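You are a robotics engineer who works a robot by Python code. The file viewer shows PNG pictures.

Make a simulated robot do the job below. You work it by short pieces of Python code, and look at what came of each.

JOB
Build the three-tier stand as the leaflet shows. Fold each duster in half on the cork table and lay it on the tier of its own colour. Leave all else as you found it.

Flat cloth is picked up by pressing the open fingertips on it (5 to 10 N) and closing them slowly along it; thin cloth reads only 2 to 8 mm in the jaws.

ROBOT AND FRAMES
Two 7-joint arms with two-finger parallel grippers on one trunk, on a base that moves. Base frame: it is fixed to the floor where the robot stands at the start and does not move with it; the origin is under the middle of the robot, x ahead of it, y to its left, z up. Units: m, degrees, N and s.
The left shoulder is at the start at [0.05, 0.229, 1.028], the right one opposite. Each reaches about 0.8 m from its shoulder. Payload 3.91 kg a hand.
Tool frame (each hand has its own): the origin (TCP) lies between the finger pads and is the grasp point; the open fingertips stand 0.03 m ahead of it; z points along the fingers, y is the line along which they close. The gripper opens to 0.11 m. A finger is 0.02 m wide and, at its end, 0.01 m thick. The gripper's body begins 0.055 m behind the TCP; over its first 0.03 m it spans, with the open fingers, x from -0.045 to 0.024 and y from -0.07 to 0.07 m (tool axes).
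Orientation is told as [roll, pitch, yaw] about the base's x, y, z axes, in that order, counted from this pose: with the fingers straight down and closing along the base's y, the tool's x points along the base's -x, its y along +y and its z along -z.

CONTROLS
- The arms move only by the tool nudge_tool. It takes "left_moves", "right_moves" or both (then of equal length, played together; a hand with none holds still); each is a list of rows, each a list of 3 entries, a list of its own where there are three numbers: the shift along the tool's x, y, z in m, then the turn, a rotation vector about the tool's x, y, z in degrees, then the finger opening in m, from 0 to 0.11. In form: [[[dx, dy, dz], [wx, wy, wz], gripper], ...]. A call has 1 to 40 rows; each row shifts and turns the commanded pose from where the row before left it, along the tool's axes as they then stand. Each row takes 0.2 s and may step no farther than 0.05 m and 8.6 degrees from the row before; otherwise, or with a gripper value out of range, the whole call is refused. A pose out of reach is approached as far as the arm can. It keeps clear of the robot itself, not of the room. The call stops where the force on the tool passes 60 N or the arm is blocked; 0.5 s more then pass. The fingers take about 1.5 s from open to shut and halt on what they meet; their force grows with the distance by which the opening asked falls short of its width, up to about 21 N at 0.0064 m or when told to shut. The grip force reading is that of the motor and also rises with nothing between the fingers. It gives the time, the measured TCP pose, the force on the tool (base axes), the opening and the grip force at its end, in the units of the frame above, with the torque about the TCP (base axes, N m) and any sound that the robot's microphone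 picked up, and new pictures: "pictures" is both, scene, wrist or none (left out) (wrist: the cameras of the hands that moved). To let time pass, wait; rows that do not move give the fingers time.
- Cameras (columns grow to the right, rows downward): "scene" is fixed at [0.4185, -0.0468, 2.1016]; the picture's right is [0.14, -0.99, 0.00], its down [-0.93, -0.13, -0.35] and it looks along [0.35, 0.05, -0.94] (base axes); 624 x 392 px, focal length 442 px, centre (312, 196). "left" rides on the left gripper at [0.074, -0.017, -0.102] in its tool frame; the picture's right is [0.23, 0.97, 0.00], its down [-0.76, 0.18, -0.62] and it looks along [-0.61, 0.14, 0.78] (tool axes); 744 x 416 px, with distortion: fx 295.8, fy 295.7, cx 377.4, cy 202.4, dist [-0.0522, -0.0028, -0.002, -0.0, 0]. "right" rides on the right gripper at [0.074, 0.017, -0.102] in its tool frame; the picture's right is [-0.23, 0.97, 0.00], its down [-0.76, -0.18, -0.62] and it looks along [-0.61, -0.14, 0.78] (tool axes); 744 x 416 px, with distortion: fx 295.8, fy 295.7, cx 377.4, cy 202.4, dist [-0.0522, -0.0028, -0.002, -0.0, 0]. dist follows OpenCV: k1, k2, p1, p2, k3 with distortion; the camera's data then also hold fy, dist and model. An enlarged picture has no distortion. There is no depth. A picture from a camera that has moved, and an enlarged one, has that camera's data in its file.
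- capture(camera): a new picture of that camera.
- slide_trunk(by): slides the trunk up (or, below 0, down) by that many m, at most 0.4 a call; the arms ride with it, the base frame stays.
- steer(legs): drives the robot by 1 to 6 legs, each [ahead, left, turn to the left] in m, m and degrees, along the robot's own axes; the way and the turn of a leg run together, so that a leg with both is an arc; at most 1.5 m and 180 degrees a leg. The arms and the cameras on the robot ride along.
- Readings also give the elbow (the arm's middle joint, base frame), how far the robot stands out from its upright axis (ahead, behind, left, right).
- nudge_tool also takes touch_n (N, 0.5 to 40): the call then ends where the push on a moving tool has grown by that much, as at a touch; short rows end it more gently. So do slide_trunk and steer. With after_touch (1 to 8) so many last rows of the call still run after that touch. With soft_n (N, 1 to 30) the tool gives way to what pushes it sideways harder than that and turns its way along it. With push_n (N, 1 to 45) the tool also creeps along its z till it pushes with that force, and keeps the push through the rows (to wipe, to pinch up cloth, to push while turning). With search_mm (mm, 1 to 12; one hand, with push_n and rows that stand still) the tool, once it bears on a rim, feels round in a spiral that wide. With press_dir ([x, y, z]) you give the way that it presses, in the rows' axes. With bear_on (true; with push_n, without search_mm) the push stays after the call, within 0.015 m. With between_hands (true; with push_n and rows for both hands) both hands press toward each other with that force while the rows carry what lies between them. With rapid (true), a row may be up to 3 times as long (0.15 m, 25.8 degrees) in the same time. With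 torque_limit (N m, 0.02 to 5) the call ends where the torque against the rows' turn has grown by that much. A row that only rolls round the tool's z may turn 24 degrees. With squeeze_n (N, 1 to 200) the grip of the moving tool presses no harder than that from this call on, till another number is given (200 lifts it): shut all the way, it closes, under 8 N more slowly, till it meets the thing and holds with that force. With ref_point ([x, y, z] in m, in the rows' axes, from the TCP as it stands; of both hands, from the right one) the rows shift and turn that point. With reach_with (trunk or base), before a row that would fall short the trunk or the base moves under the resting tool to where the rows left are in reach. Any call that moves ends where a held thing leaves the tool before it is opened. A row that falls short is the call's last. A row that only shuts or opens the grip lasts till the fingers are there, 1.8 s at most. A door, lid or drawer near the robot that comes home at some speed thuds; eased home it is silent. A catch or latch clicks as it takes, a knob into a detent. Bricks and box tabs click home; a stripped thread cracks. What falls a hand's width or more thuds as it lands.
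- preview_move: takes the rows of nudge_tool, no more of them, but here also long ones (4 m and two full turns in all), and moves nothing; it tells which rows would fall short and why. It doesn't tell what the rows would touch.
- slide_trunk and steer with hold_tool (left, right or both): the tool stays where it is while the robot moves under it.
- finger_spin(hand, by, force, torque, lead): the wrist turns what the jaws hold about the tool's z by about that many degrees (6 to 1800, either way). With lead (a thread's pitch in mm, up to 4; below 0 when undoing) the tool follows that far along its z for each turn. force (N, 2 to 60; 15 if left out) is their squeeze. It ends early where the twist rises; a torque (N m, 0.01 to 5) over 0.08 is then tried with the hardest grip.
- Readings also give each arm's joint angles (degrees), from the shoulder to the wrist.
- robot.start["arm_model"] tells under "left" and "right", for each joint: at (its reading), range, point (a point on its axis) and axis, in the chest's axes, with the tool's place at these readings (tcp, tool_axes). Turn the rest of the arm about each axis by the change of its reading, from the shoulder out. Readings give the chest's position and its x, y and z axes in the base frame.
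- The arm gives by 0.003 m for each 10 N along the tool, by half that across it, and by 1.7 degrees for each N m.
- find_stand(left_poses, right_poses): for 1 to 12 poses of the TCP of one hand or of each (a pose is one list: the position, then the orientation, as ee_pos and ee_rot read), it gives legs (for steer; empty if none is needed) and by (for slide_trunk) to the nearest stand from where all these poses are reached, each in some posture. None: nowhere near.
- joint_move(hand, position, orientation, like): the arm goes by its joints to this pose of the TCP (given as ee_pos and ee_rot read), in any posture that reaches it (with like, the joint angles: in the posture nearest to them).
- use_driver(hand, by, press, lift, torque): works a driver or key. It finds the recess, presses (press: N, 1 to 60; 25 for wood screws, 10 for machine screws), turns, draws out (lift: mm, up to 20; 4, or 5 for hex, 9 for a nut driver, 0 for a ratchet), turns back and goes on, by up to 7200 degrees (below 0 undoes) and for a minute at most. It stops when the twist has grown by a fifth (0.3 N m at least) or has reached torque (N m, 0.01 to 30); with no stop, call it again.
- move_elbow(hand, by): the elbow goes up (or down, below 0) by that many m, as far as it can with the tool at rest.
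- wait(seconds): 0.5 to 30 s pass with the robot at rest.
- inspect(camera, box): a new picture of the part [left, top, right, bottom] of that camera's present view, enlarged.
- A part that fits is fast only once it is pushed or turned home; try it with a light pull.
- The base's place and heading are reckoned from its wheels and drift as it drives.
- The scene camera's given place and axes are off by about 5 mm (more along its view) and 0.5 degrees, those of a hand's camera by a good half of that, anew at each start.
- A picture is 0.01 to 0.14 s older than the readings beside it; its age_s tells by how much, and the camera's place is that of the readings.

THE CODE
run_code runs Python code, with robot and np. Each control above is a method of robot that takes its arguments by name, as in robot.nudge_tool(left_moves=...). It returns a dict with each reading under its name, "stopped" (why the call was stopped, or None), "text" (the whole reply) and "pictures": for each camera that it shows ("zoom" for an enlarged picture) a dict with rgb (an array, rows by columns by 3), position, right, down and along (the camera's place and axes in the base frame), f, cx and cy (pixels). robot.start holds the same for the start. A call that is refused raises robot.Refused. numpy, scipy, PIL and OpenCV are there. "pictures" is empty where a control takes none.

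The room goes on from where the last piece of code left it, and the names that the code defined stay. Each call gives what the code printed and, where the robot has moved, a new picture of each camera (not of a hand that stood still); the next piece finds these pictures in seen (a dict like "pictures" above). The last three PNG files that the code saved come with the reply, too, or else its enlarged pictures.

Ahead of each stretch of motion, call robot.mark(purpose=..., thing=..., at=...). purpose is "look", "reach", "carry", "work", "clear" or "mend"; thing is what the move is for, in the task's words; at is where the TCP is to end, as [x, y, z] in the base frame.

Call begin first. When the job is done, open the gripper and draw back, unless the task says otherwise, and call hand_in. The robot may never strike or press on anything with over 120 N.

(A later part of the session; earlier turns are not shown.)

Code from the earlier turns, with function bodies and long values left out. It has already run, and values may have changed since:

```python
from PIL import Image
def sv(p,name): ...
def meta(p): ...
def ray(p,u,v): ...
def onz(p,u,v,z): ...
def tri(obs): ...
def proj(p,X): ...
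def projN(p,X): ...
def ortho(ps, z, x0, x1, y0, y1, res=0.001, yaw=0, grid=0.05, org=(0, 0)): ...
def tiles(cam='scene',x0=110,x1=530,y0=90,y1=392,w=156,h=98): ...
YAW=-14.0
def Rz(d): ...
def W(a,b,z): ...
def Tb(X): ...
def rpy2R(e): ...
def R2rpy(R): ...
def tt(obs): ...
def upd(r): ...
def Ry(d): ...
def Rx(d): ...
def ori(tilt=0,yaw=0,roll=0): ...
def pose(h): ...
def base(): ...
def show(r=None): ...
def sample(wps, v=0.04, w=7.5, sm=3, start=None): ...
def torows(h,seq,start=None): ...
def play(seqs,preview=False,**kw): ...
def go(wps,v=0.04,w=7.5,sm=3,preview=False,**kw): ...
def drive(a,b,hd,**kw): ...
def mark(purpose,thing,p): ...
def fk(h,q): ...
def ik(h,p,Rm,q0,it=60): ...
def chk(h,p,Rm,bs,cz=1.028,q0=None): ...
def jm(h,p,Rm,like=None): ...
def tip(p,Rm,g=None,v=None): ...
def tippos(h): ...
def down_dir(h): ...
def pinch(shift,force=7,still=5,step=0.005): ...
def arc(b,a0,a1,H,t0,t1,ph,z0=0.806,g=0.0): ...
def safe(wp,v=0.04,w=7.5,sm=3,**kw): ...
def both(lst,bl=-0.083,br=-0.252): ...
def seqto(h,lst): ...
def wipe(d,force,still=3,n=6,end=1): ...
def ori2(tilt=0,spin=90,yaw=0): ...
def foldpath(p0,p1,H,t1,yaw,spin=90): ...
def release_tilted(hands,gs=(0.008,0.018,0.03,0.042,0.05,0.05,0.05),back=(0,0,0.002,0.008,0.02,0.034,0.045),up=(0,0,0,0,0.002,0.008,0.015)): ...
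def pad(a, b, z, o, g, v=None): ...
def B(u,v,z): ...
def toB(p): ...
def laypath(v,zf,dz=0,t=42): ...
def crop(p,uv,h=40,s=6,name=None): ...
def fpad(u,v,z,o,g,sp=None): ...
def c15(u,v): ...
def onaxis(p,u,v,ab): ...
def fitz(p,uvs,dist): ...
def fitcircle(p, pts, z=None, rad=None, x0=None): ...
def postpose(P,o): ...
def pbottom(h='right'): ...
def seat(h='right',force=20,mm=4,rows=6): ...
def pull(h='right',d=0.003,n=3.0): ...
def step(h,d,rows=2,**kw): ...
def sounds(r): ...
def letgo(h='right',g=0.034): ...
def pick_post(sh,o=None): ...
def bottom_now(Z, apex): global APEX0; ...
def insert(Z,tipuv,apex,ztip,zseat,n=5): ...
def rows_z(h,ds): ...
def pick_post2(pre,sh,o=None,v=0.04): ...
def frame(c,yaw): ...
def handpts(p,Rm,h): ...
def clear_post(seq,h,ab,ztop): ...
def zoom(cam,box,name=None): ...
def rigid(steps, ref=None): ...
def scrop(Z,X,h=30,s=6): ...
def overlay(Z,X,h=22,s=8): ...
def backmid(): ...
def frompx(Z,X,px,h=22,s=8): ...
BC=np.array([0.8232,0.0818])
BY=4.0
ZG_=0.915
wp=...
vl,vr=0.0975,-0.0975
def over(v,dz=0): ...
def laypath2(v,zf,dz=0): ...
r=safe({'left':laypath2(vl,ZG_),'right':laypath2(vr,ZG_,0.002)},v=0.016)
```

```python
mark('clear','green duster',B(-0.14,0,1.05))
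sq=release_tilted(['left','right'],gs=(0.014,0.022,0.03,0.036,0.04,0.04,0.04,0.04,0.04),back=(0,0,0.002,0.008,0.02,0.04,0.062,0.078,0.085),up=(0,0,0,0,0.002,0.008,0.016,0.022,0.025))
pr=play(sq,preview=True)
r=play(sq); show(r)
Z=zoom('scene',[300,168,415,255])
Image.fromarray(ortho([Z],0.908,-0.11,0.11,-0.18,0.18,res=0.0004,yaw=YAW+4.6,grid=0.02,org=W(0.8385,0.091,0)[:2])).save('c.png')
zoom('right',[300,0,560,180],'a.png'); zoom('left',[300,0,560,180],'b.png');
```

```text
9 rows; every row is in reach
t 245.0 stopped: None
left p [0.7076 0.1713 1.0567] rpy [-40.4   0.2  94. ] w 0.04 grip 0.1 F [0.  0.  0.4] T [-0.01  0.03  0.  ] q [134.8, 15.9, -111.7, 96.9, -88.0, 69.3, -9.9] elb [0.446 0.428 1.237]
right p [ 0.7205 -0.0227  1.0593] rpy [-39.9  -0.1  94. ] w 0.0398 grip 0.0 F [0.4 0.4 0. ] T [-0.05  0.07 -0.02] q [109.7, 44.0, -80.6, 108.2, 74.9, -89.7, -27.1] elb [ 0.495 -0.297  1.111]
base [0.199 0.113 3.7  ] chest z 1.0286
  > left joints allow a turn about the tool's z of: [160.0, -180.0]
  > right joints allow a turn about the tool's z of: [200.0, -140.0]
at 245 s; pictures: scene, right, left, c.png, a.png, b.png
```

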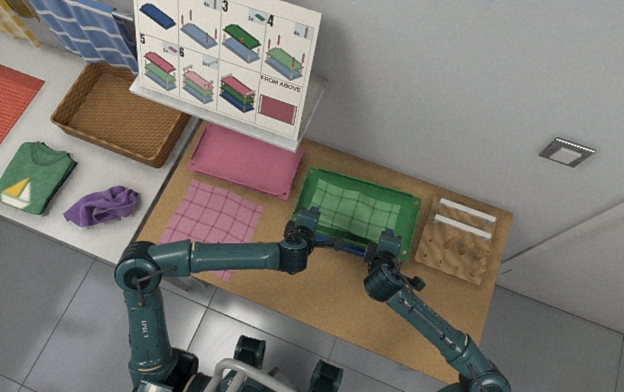

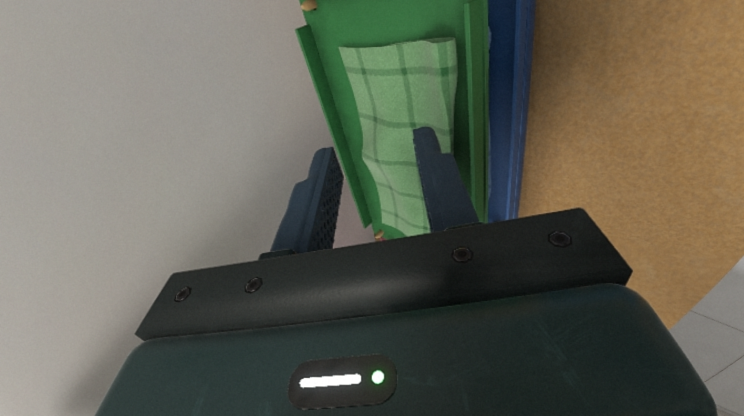

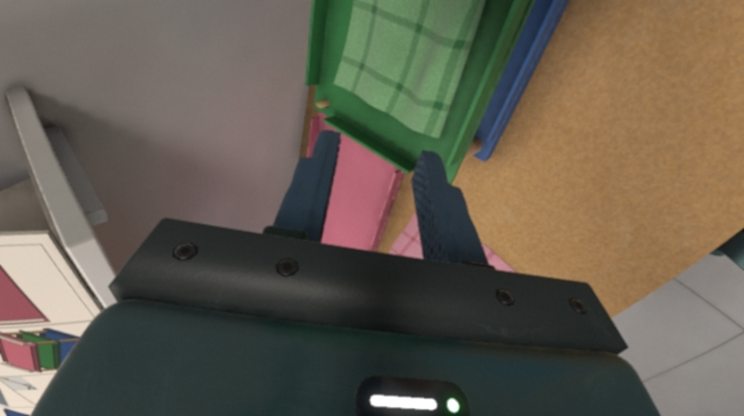

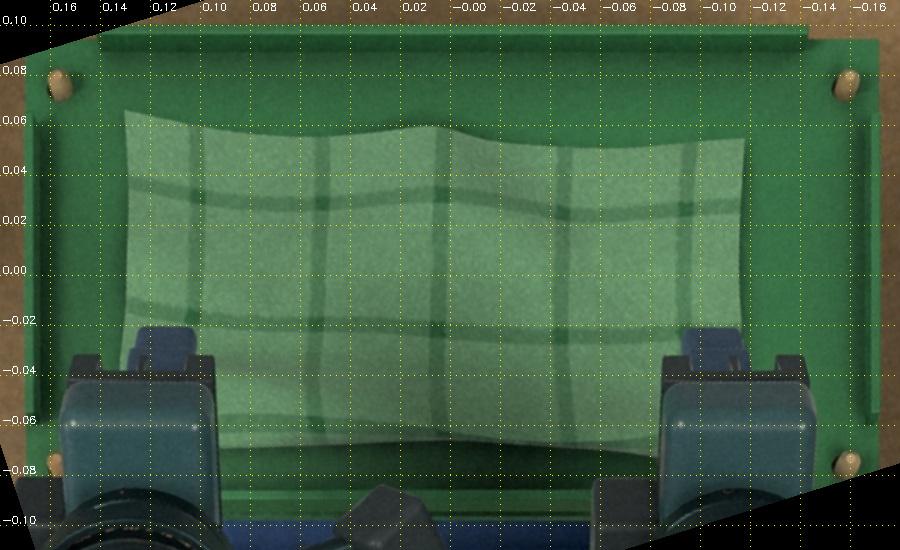

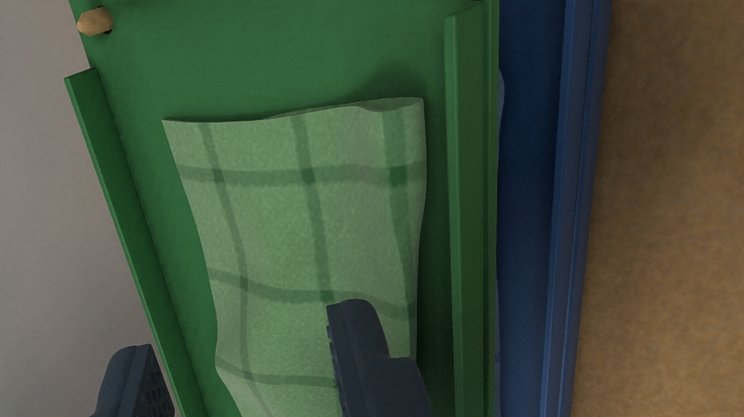

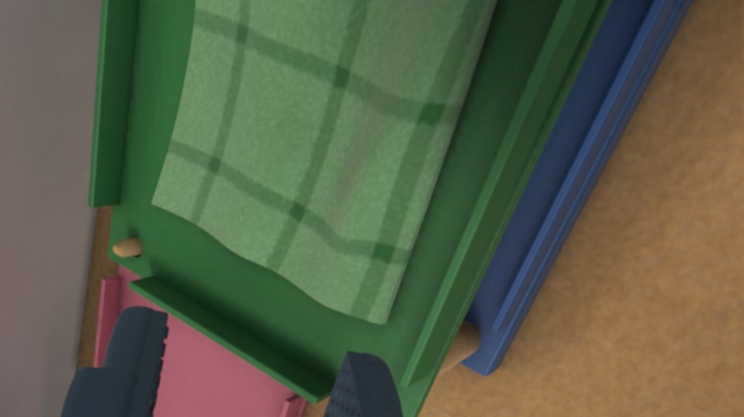

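```python
Za=zoom('left',[325,60,469,150],'a.png'); Zb2=zoom('right',[335,20,479,100],'b.png')
Ll,Rr=seen['left'],seen['right']
Image.fromarray(np.vstack([ortho([Ll,Za],0.918,-0.10,0.10,0.0,0.18,res=0.0004,yaw=YAW+BY,grid=0.02,org=W(BC[0],BC[1],0)[:2]),ortho([Rr,Zb2],0.915,-0.10,0.10,-0.18,0.0,res=0.0004,yaw=YAW+BY,grid=0.02,org=W(BC[0],BC[1],0)[:2])]).reshape(2,500,450,3).transpose(1,0,2,3).reshape(500,900,3)).save('c.png')
```

```text
at 245 s; pictures: a.png, b.png, c.png
```

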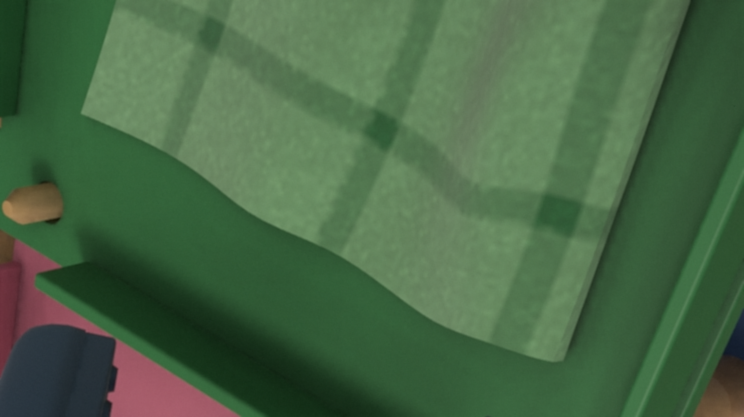

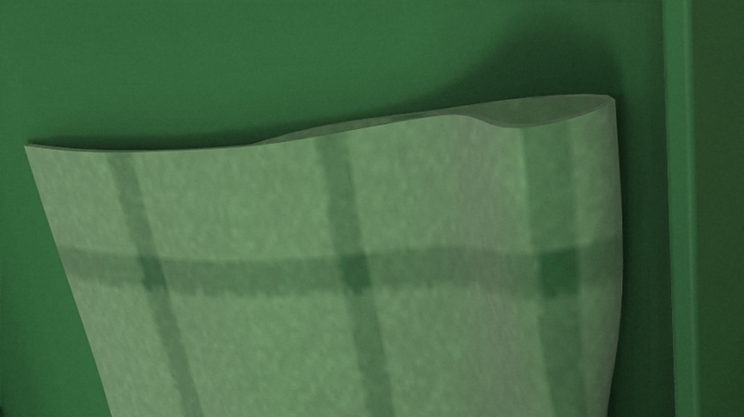

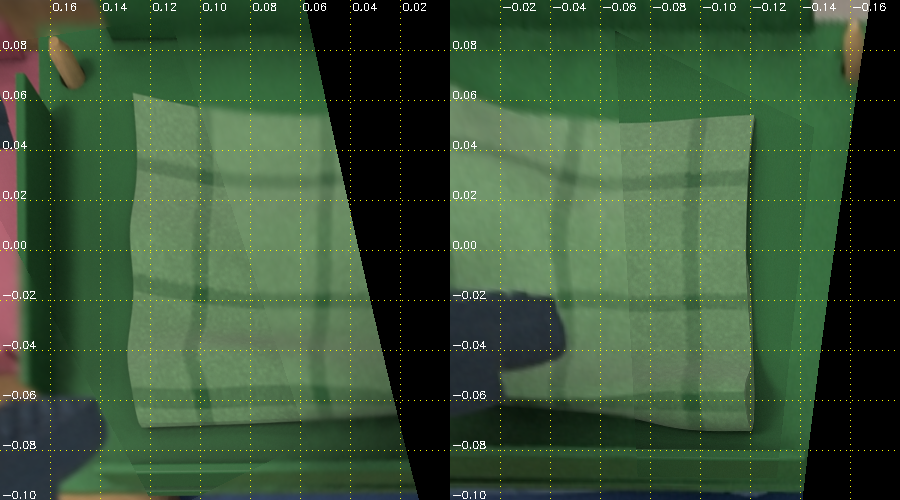

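```python
mark('reach','post',(0.808,-0.305,0.874))
wp={'left':[((0.62,0.30,1.05),ori2(30,70,3),0.04),((0.55,0.42,1.02),ori2(20,50,3),0.04)],
    'right':[((0.71,-0.15,1.04),ori2(30,45,2),0.034),((0.765,-0.275,0.985),ori(20,0),0.034)]}
r=safe(wp,w=8.2); show(r)
r=drive(0.19,0.14,34,hold_tool='right'); show(r)
ZA=zoom('right',[230,0,590,240],'a.png')
```

```text
14 rows; every row is in reach
t 248.2 stopped: None
left p [0.5494 0.4198 1.0209] rpy [-15.4 -12.5  54.6] w 0.04 grip 0.1 F [-0.2 -0.   0.3] T [ 0.01 -0.02  0.01] q [145.2, 69.2, -114.6, 125.3, -74.8, 90.2, -77.2] elb [0.29  0.634 1.127]
right p [ 0.7657 -0.2744  0.9847] rpy [ -0.  -20.2  -0.2] w 0.0338 grip 0.1 F [-0.   0.2  0. ] T [-0.03 -0.01 -0.01] q [100.4, 62.8, -79.8, 81.5, 84.1, -91.3, 21.9] elb [ 0.434 -0.367  1.06 ]
base [0.199 0.113 3.7  ] chest z 1.0278
  > left joints allow a turn about the tool's z of: [90.0, -250.0]
  > right joints allow a turn about the tool's z of: [150.0, -190.0]
t 253.1 stopped: None
left p [0.3422 0.5822 1.0212] rpy [-15.4 -12.5  84.4] w 0.04 grip 0.0 F [-0.1 -0.   0.3] T [ 0.    0.   -0.01] q [145.2, 69.2, -114.6, 125.4, -74.9, 90.2, -77.1] elb [0.011 0.641 1.128]
right p [ 0.7606 -0.2806  0.9854] rpy [  0.  -19.8  -0.7] w 0.0338 grip 0.1 F [-0.   0.2 -0.2] T [-0.03 -0.02  0.  ] q [106.7, 110.6, -73.9, 92.8, 80.1, -102.5, 12.1] elb [ 0.442 -0.32   1.008]
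base [ 0.185  0.142 33.4  ] chest z 1.0284
at 253 s; pictures: scene, right, left, a.png
```

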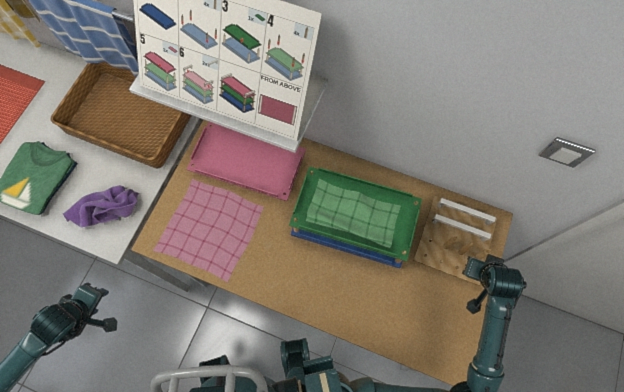

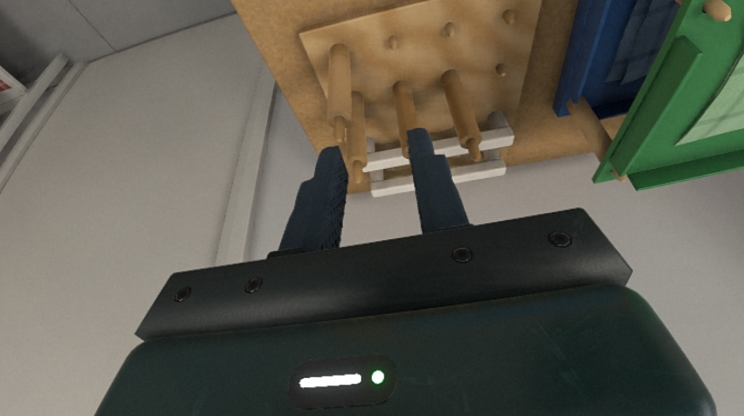

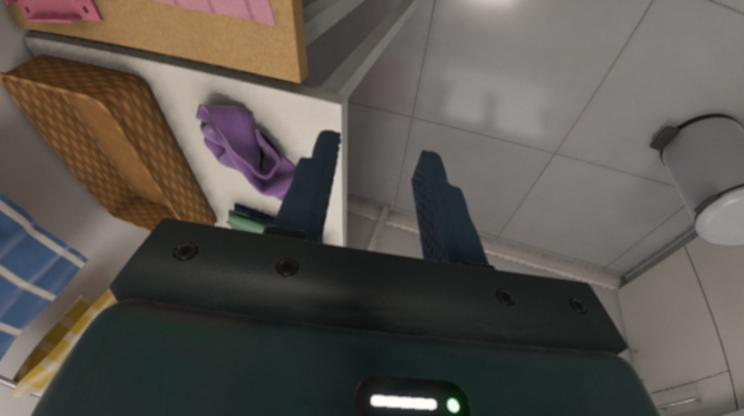

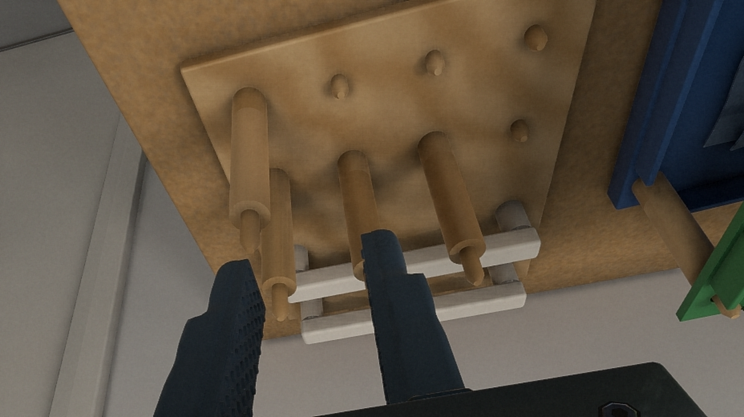

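```python
Rr=seen['right']
SH={'f4':Tb(onz(ZA,249,215,0.8904)),'b4':Tb(onz(ZA,279,288,0.8904)),'b2':Tb(onz(ZA,467,251,0.8904))}
SH['b3']=(SH['b4']+SH['b2'])/2
print(SH,np.linalg.norm(SH['b4']-SH['b2']))
print('board pins',[Tb(onz(ZA,u,v,0.808)) for u,v in[(338,83),(434,59),(535,36),(518,128)]])
Zq=zoom('right',[560,0,744,200],'a.png')
Z=zoom('scene',[290,160,430,270],'c.png')
```

```text
{'f4': array([ 0.7981, -0.3104,  0.8904]), 'b4': array([ 0.8499, -0.3119,  0.8904]), 'b2': array([ 0.852 , -0.2143,  0.8904]), 'b3': array([ 0.8509, -0.2631,  0.8904])} 0.09765012741328126
board pins [array([ 0.7984, -0.2617,  0.808 ]), array([ 0.7995, -0.2128,  0.808 ]), array([ 0.8017, -0.1638,  0.808 ]), array([ 0.8519, -0.1656,  0.808 ])]
at 253 s; pictures: a.png, c.png
```

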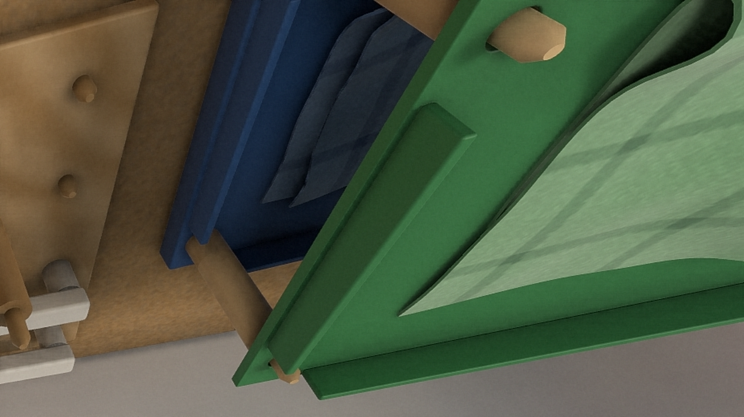

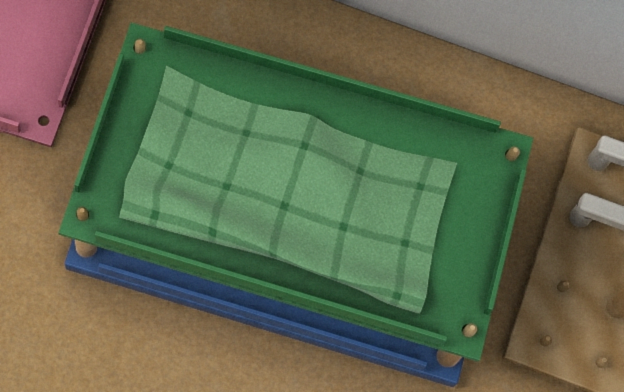

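```python
def toS(p): return np.r_[(Rz(-4.6)@np.r_[p[0]-0.8385,p[1]-0.091,0])[:2],p[2]]
for h in(0,0.01,0.02,0.03):
    print(h,'scene',toS(Tb(onz(Z,421,311,0.906+h))),'wrist',toB(Tb(onz(Zb2,612,98,0.912+h))),'| free corner',toS(Tb(onz(Z,457,163,0.906+h))),toB(Tb(onz(Zb2,25,146,0.912+h))))
print('pins',toS(Tb(onz(Z,470,329,0.915))),toS(Tb(onz(Z,513,152,0.915))),Tb(onz(Zq,553,50,0.927)),Tb(onz(Zq,294,380,0.927)))
```

```text
0 scene [-0.0719 -0.1196  0.906 ] wrist [-0.0701 -0.1197  0.912 ] | free corner [ 0.0554 -0.118   0.906 ] [ 0.0573 -0.1206  0.912 ]
0.01 scene [-0.0748 -0.1186  0.916 ] wrist [-0.0757 -0.1221  0.922 ] | free corner [ 0.0514 -0.117   0.916 ] [ 0.0458 -0.1229  0.922 ]
0.02 scene [-0.0778 -0.1176  0.926 ] wrist [-0.0812 -0.1245  0.932 ] | free corner [ 0.0474 -0.1161  0.926 ] [ 0.0344 -0.1252  0.932 ]
0.03 scene [-0.0807 -0.1166  0.936 ] wrist [-0.0867 -0.1268  0.942 ] | free corner [ 0.0434 -0.1151  0.936 ] [ 0.0229 -0.1275  0.942 ]
pins [-0.0771 -0.158   0.915 ] [ 0.0744 -0.1578  0.915 ] [ 0.7544 -0.0965  0.927 ] [ 0.9    -0.0883  0.927 ]
at 253 s; pictures: none, as the robot has not moved
```

```python
p,Rm=pick_post2([],SH['f4'],v=0.03)
mark('carry','post',(0.884,0.231,0.978))
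o=ori(20,65); tg=np.array([0.8835,0.229,0.947])
wp={'right':[(p+[0,0,0.035],Rm,0.0,0.014),postpose((0.78,-0.29,0.90),ori(20,3))+(0.03,),postpose((0.79,-0.18,0.972),ori(20,18)),postpose((0.85,0.10,0.965),ori(20,58)),postpose(tg+[-0.008,-0.03,0.008],o)+(0.03,),postpose(tg,o)+(0.015,)]}
s=sample(wp,0.04)
def shelf_clear(seq,h='right'):
    best=9
    for p_,R_,g in seq:
        P=handpts(p_,R_,h); 
        ring=[p_+R_@np.array([rr*np.cos(t),rr*np.sin(t),zz]) for t in np.linspace(0,6.28,16) for zz,rr in((-0.135,0.043),(-0.165,0.05),(-0.19,0.055),(-0.225,0.045))]
        P=np.vstack([P,ring])
        d=np.linalg.norm(np.maximum(0,np.array([0.822,0.252,1.148])-P),axis=1); best=min(best,d.min())
    return best
print('shelf clearance',shelf_clear(s['right']))
r=safe(wp,v=0.04); show(r)
ZH=zoom('right',[305,35,429,105],'a.png')
```

```text
9 rows; every row is in reach
grip 0.0172 [ 0.8001 -0.3113  0.8741] [-0.1  0.8 -0.1]
shelf clearance 0.006171951940502154
23 rows; every row is in reach
t 261.0 stopped: None
left p [0.3422 0.5823 1.0211] rpy [-15.3 -12.5  84.4] w 0.04 grip 0.1 F [-0.1 -0.   0.1] T [ 0.02 -0.01 -0.01] q [145.2, 69.2, -114.6, 125.4, -74.9, 90.2, -77.1] elb [0.011 0.641 1.128]
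right p [0.8847 0.2317 1.0119] rpy [  0.1 -19.6  64.5] w 0.0172 grip 20.6 F [ 0.1 -0.1  0.1] T [-0.    0.02  0.  ] q [100.8, 36.8, -75.7, 52.5, 89.4, -92.7, -14.4] elb [ 0.659 -0.024  1.082]
base [ 0.185  0.142 33.4  ] chest z 1.0284
  > right joints allow a turn about the tool's z of: [180.0, -150.0]
at 261 s; pictures: scene, right, a.png
```

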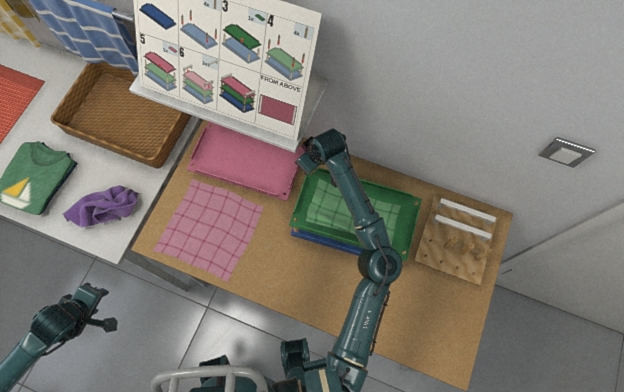

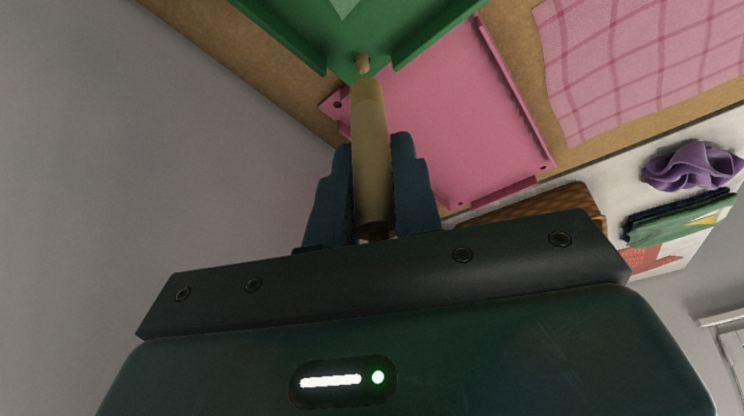

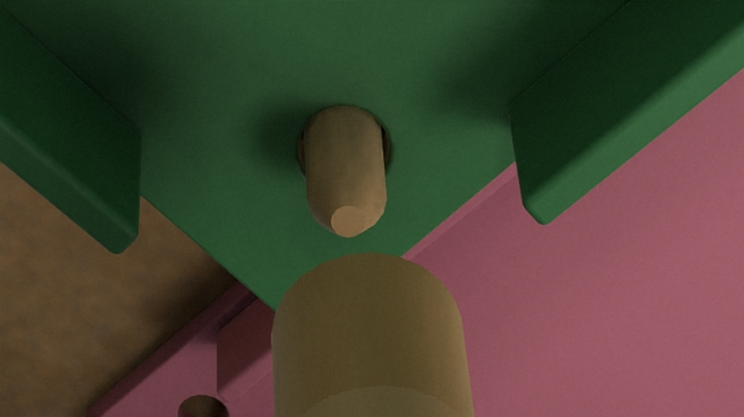

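```python
for z in(0.905,0.909,0.912):
    print(z,'hole',fitcircle(ZH,[(296,150),(301,128),(318,110),(343,103),(370,109),(388,126),(394,148),(387,172),(303,174)],z=z,x0=[0.883,0.229,0.005])[0],'tip',Tb(onz(ZH,349,220,z+0.015)),'pin width',np.linalg.norm(Tb(onz(ZH,306,185,z+0.007))-Tb(onz(ZH,386,183,z+0.007))))
print(bottom_now(ZH,(370,253)))
```

```text
0.905 hole [0.8885 0.2354 0.0055] tip [0.8878 0.2341 0.92  ] pin width 0.008702547439316696
0.909 hole [0.8871 0.2334 0.0053] tip [0.8863 0.232  0.924 ] pin width 0.008500162615146486
0.912 hole [0.886  0.2319 0.0052] tip [0.8851 0.2303 0.927 ] pin width 0.008348373997018935
[0.8843 0.2307 0.9458]
at 261 s; pictures: none, as the robot has not moved
```

```python
mark('work','post',(0.886,0.232,0.977))
zb=insert(ZH,(349,220),(370,253),0.9255,0.9105)
zoom('right',[305,45,429,115],'a.png');
```

```text
pin [0.8857 0.2311 0.9255] bottom [0.8843 0.2307 0.9458] shift [0.0014 0.0004]
bottom z 0.9078 (seat 0.9105) dev [0.0006 0.0002] F [0.7 1.1 3.1] None []
at 263 s; pictures: scene, right, a.png
```

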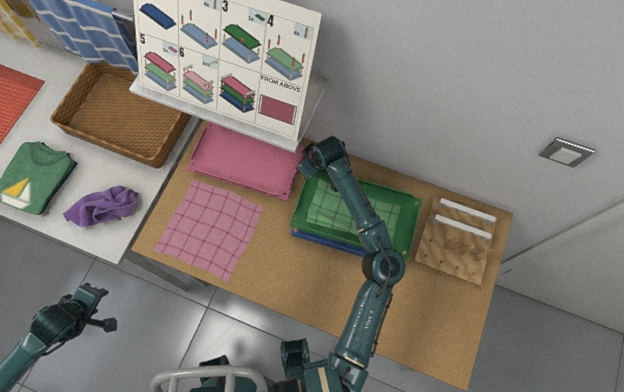

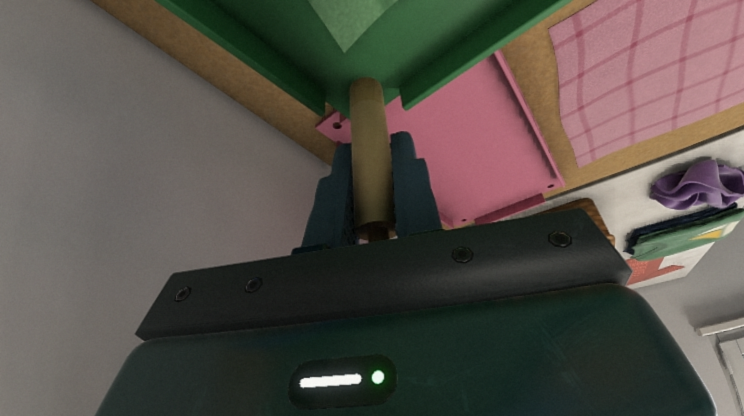

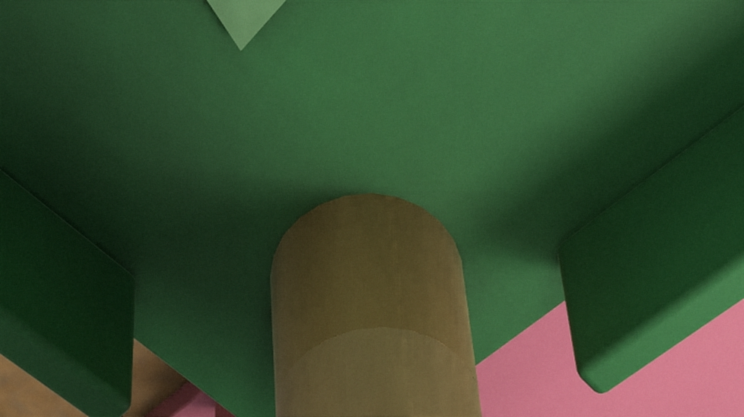

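```python
mark('clear','post',(0.85,0.16,1.0))
r=step('right',(0,0,0.0015),rows=0); r=letgo(); p,Rm=pose('right'); f=Rz(65)@np.array([1.,0,0])
mark('reach','post',(0.852,-0.313,0.874))
p,Rm=pick_post2([(p+[0,0,0.008]-0.006*f,Rm,0.034,0.015),(p+[0,0,0.025]-0.06*f,Rm,0.034,0.03),((0.82,-0.08,1.005),ori(20,22),0.034),((0.82,-0.27,0.985),ori(20,0),0.034)],SH['b4'])
mark('carry','post',(0.907,-0.083,0.977))
o=ori(20,0); tg=np.array([0.9045,-0.083,0.945])
wp={'right':[(p+[0,0,0.035],Rm,0.0,0.014),postpose((0.848,-0.311,0.935),o)+(0.03,),postpose((0.865,-0.25,0.965),o),postpose(tg+[-0.005,-0.035,0.018],o),postpose(tg,o)+(0.018,)]}
r=safe(wp,v=0.035); show(r)
ZH=zoom('right',[305,35,429,105],'a.png')
```

```text
22 rows; every row is in reach
grip 0.0172 [ 0.8513 -0.312   0.873 ] [0.1 0.8 0.1]
16 rows; every row is in reach
t 273.6 stopped: None
left p [0.3422 0.5823 1.0211] rpy [-15.3 -12.5  84.4] w 0.04 grip 0.0 F [-0.1 -0.   0.1] T [ 0.   -0.02  0.01] q [145.2, 69.2, -114.6, 125.4, -74.9, 90.2, -77.1] elb [0.011 0.641 1.128]
right p [ 0.9074 -0.0819  1.0108] rpy [ -0.3 -20.   -0.2] w 0.0172 grip 21.6 F [-0.3  0.3 -0.2] T [-0.04 -0.04 -0.01] q [98.8, 72.3, -70.1, 71.6, 72.4, -100.4, 28.2] elb [ 0.604 -0.204  1.052]
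base [ 0.185  0.142 33.4  ] chest z 1.0285
  > right joints allow a turn about the tool's z of: [140.0, -200.0]
at 274 s; pictures: scene, right, a.png
```

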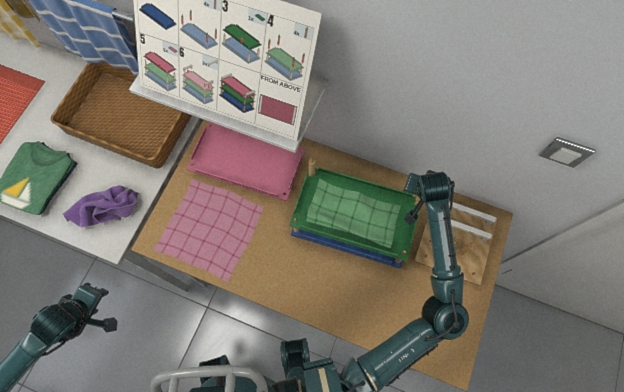

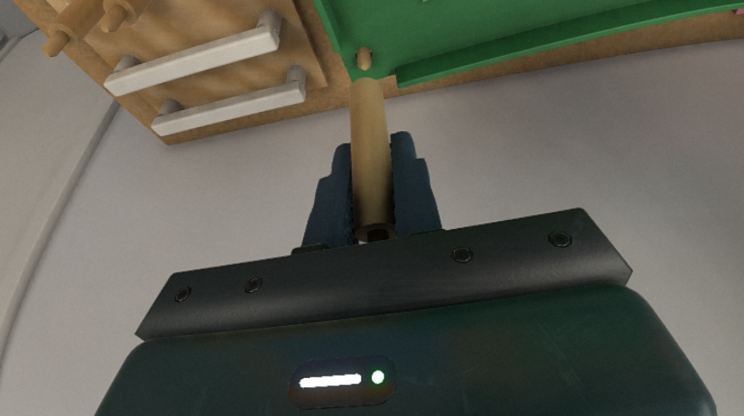

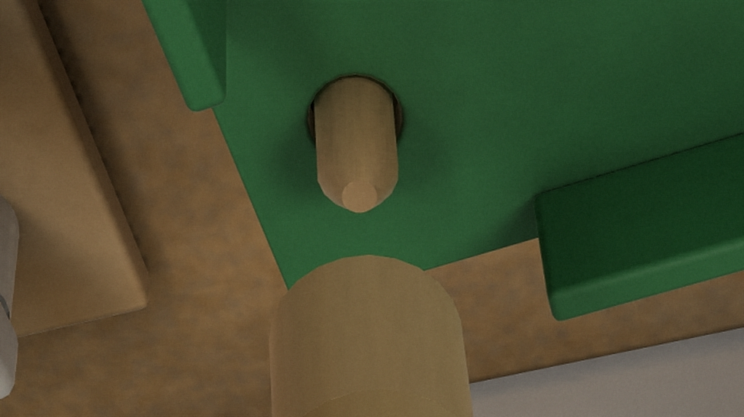

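```python
ZRail=zoom('right',[90,0,340,150],'b.png')
mark('work','post',(0.905,-0.082,0.975))
zb=insert(ZH,(359,196),(369,255),0.9245,0.9085)
zoom('right',[305,45,429,115],'a.png'); ZRail2=zoom('right',[40,0,330,190],'c.png')
```

```text
pin [ 0.9047 -0.0824  0.9245] bottom [ 0.9062 -0.083   0.9447] shift [-0.0015  0.0006]
bottom z 0.9196 (seat 0.9085) dev [ 0.0002 -0.0001] F [-0.1  0.3  0. ] stopped in row 7 (right hand): the force on the tool changed by as much as was asked; the commanded pose now lies on the row's line, as far along as the tool got []
at 276 s; pictures: scene, right, b.png, a.png, c.png
```

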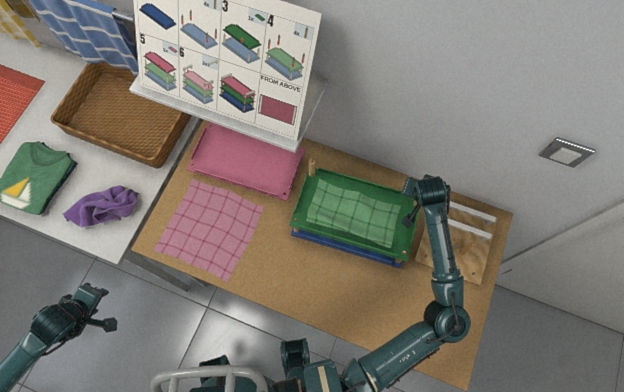

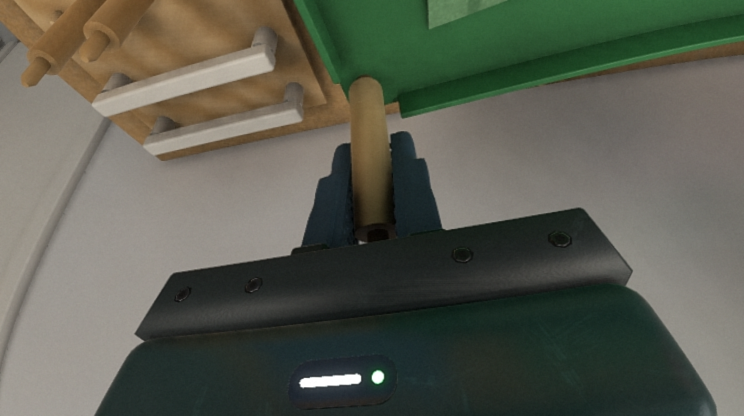

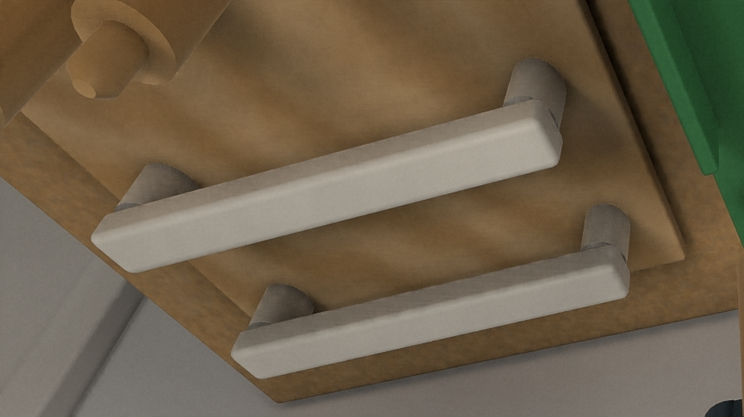

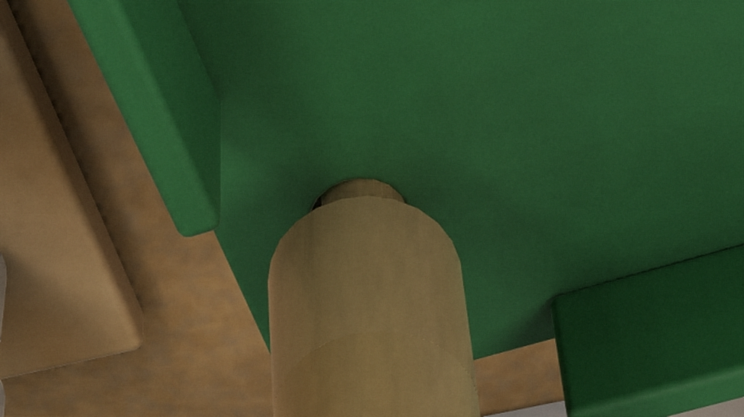

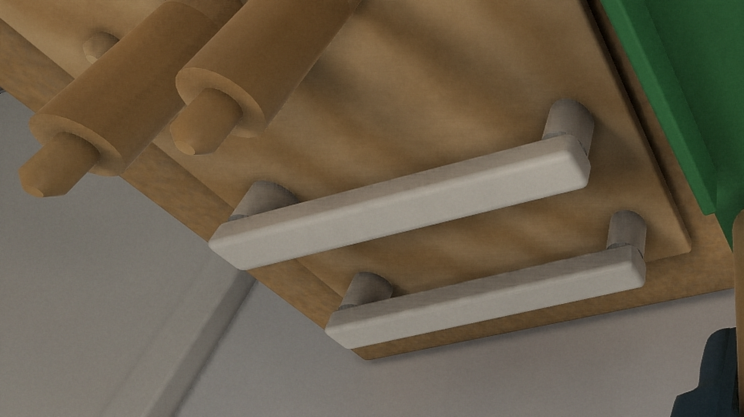

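```python
zb0=pose('right')[0][2]
r=seat(force=9,mm=2,rows=4); show(r); print('sank',pose('right')[0][2]-zb0)
zoom('right',[305,45,429,115],'a.png');
```

```text
t 293.5 stopped: None
left p [0.3418 0.5824 1.0211] rpy [-15.4 -12.5  84.4] w 0.04 grip 0.0 F [-0.2  0.   0.1] T [-0.   -0.04  0.  ] q [145.2, 69.2, -114.6, 125.4, -74.9, 90.2, -77.1] elb [0.011 0.641 1.128]
right p [ 0.9057 -0.0807  0.9731] rpy [ -0.3 -20.2   1.5] w 0.0172 grip 20.9 F [ 1.3 -1.   6.7] T [-0.01 -0.04  0.  ] q [90.0, 75.2, -66.4, 75.8, 73.3, -95.4, 28.7] elb [ 0.597 -0.215  1.036]
base [ 0.185  0.142 33.4  ] chest z 1.0284
  > right joints allow a turn about the tool's z of: [140.0, -200.0]
  > the right tool went since the first touch: [0.0001, 0.0005, -0.0001]
sank -0.012600000000000056
at 294 s; pictures: scene, right, a.png
```

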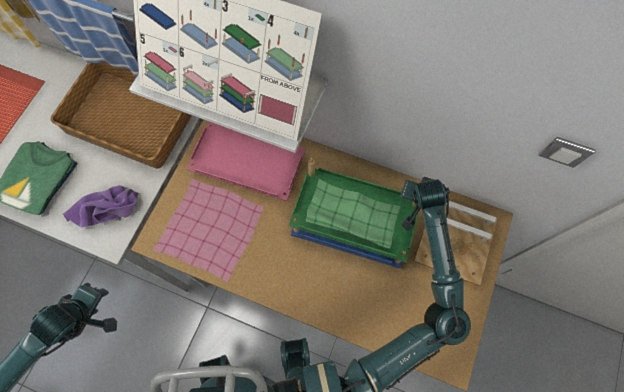

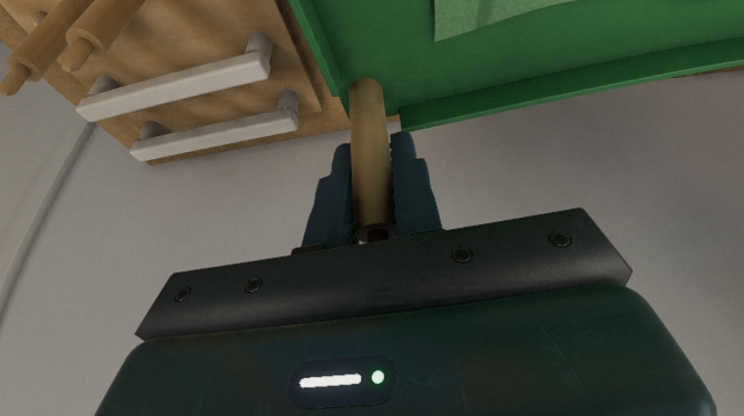

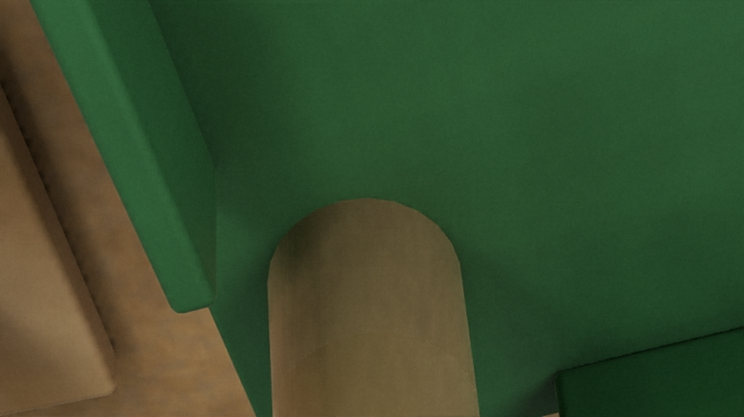

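```python
mark('clear','post',(0.85,-0.1,1.0))
r=step('right',(0,0,0.004),rows=0); r=letgo(); p,Rm=pose('right')
mark('reach','post',(0.854,-0.215,0.874))
p,Rm=pick_post2([(p+[-0.006,0,0.01],Rm,0.034,0.015),(p+[-0.058,0,0.028],Rm,0.034,0.03),((0.835,-0.19,0.995),ori(20,0),0.034,0.035)],SH['b2'])
mark('carry','post',(0.74,0.222,0.975))
o=ori(20,30); tg=np.array([0.7375,0.2215,0.944])
wp={'right':[(p+[0,0,0.035],Rm,0.0,0.014),postpose((0.845,-0.21,0.935),ori(20,0))+(0.03,),postpose((0.81,-0.15,0.968),ori(20,3)),postpose(tg+[0.005,-0.04,0.02],o),postpose(tg,o)+(0.018,)]}
s=sample(wp,0.04); cb=clear_post(s['right'],'right',np.array([0.9047,-0.0824]),1.02); print('BR post',cb,'shelf',shelf_clear(s['right'])); assert cb>0.02
r=safe(wp,v=0.04); show(r)
ZH=zoom('right',[305,35,429,105],'a.png')
```

```text
14 rows; every row is in reach
grip 0.0172 [ 0.8536 -0.2159  0.8733] [-0.1  0.5 -0.3]
BR post 0.06770291077342952 shelf 0.08472890846975409
21 rows; every row is in reach
t 303.1 stopped: None
left p [0.3422 0.5823 1.0212] rpy [-15.4 -12.5  84.4] w 0.04 grip 0.0 F [-0.1 -0.1  0. ] T [ 0.03 -0.    0.01] q [145.6, 69.2, -115.1, 125.4, -74.9, 90.0, -77.1] elb [0.012 0.64  1.129]
right p [0.7404 0.224  1.0117] rpy [  0.  -19.6  29.7] w 0.0172 grip 20.8 F [-0.4  0.3 -0.4] T [-0.04 -0.06 -0.02] q [97.3, 47.1, -69.8, 98.9, 82.5, -103.1, 52.9] elb [ 0.657 -0.079  1.064]
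base [ 0.185  0.142 33.4  ] chest z 1.0286
  > right joints allow a turn about the tool's z of: [120.0, -220.0]
at 303 s; pictures: scene, right, a.png
```

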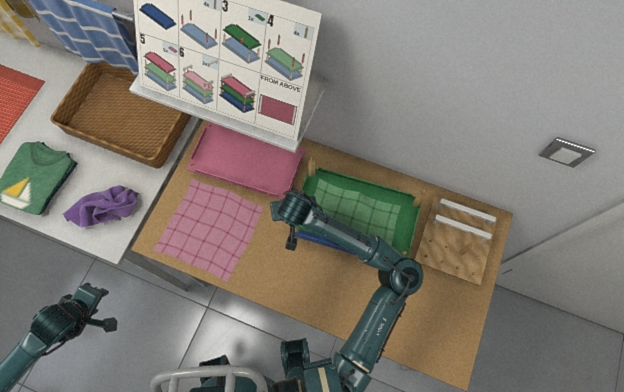

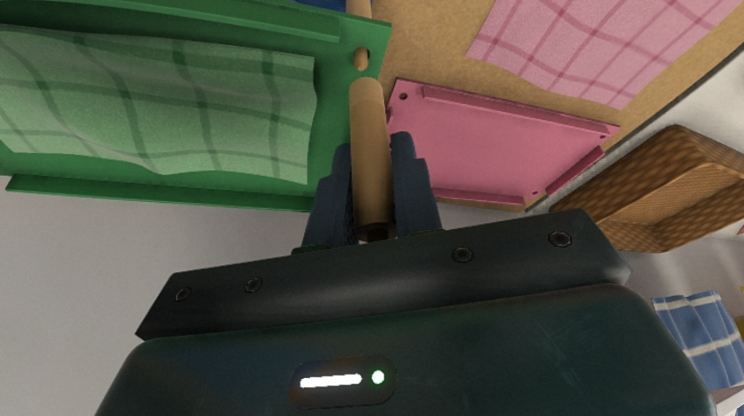

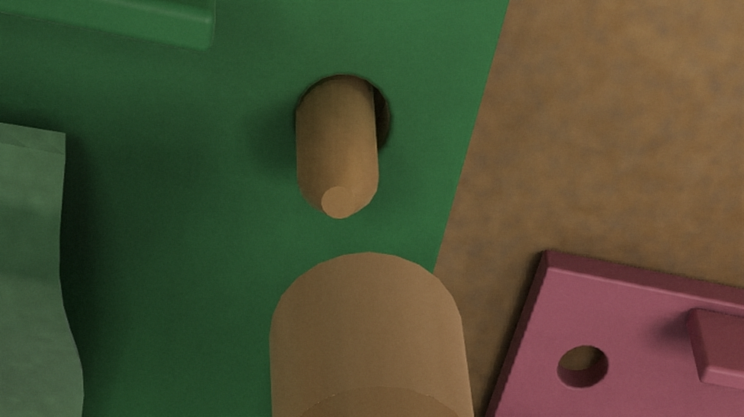

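```python
mark('work','post',(0.741,0.222,0.974))
zb=insert(ZH,(337,202),(368,252),0.9238,0.9078,n=8)
zoom('right',[305,45,429,115],'a.png');
```

```text
pin [0.74   0.2212 0.9238] bottom [0.7393 0.2229 0.9456] shift [ 0.0007 -0.0017]
bottom z 0.9076 (seat 0.9078) dev [0.0003 0.0006] F [0.4 0.2 1. ] stopped in row 9 (right hand): the force on the tool changed by as much as was asked; the commanded pose now lies on the row's line, as far along as the tool got []
at 306 s; pictures: scene, right, a.png
```

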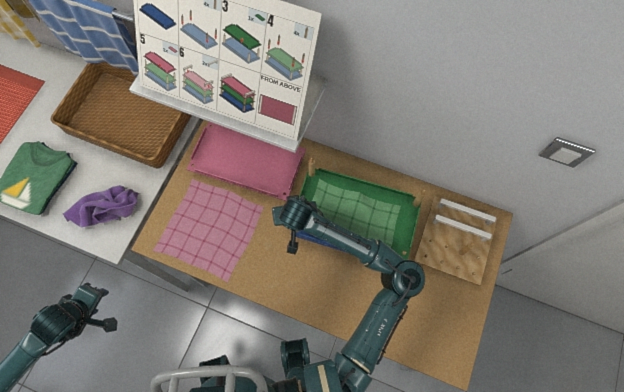

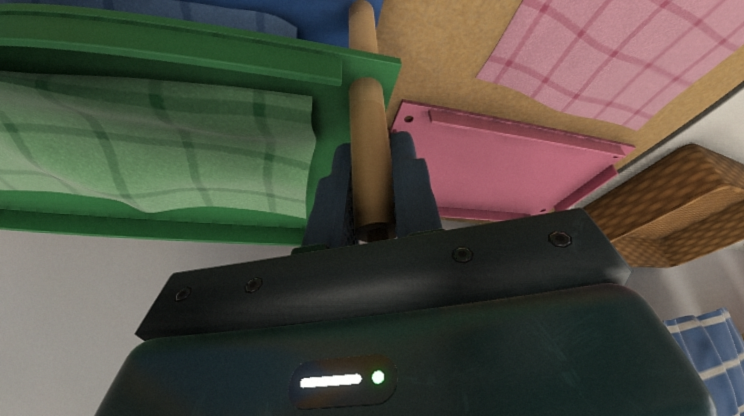

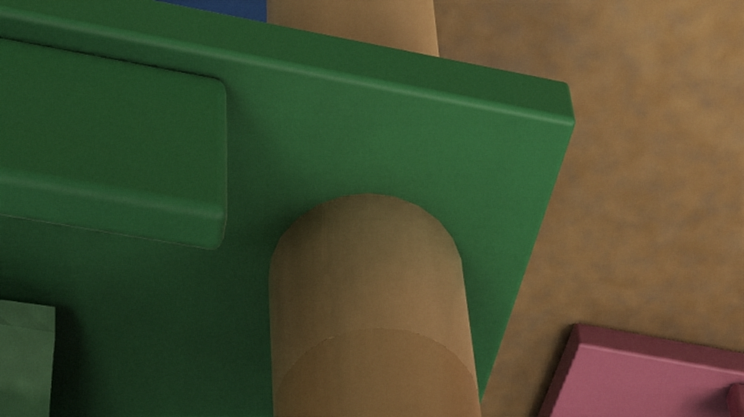

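```python
Zs=zoom('scene',[110,90,530,354],'a.png')
pr=robot.capture(camera='right')['pictures']['right']; sv(pr,'b.png')
pl=robot.capture(camera='left')['pictures']['left']; sv(pl,'c.png')
print(pose('right'),base())
```

```text
(array([0.7414, 0.2229, 0.9737]), array([[-0.8178, -0.4949,  0.2937],
       [-0.4665,  0.8689,  0.1655],
       [-0.3371, -0.0016, -0.9415]])) (np.float64(0.18502306655571885), np.float64(0.14166931510499384), 33.4)
at 306 s; pictures: a.png, b.png, c.png
```

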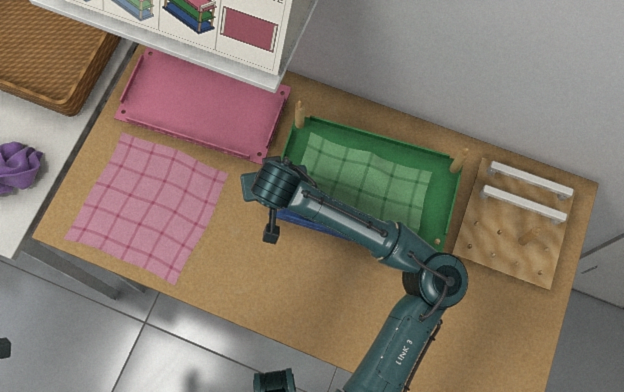

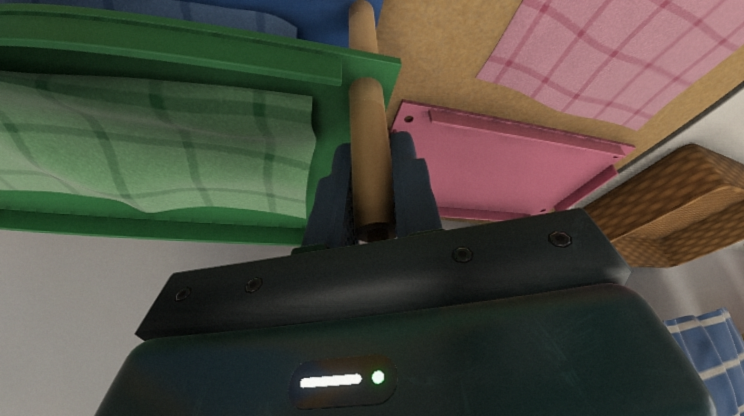

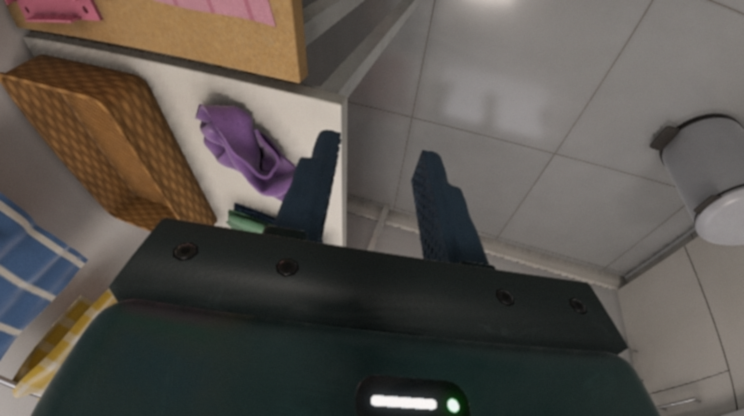

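```python
p,Rm=pose('right'); f=Rz(30)@np.array([1,0,0.])
mark('clear','post',p-0.06*f+[0,0,0.025])
r=letgo()
p,Rm=pose('right')
pre=[(p-0.03*f+[0,0,0.010],Rm,0.034,0.02),(p-0.062*f+[0,0,0.028],Rm,0.034,0.03),(np.array([0.69,0.08,1.01]),ori(20,20),0.034),(np.array([0.76,-0.17,1.0]),ori(20,5),0.034)]
sh=SH['b3']; P=np.array([sh[0]+0.0019,sh[1]-0.001,0.874]); o=ori(20,0)
s=sample({'right':pre+[(P+[-0.018,0,0.085],o,0.034),(P+[-0.008,0,0.045],o,0.034,0.022),(P,o,0.034,0.016)]})
print('BR',clear_post(s['right'],'right',np.array([0.9047,-0.0824]),1.02),'FL',clear_post(s['right'][4:],'right',np.array([0.740,0.2212]),1.02))
mark('reach','post',P)
PK=pick_post2(pre,sh); show()
```

```text
BR 0.11035410019740607 FL 0.05803369680402484
23 rows; every row is in reach
grip 0.0172 [ 0.8549 -0.2642  0.8761] [-0.1  1.1 -0.2]
left p [0.3422 0.5824 1.0211] rpy [-15.4 -12.5  84.4] w 0.04 grip 0.0 F [-0.2 -0.1  0.1] T [ 0.03 -0.02  0.  ] q [145.6, 69.2, -115.1, 125.4, -74.9, 90.0, -77.1] elb [0.012 0.64  1.129]
right p [ 0.8549 -0.2642  0.8761] rpy [ -0.2 -20.3   0.5] w 0.0172 grip 21.4 F [-0.1  1.1 -0.2] T [ 0.05 -0.04  0.01] q [85.5, 100.8, -82.0, 78.1, 86.2, -73.8, 10.7] elb [ 0.491 -0.3    1.035]
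base [ 0.185  0.142 33.4  ] chest z 1.0288
at 312 s; pictures: scene, right
```

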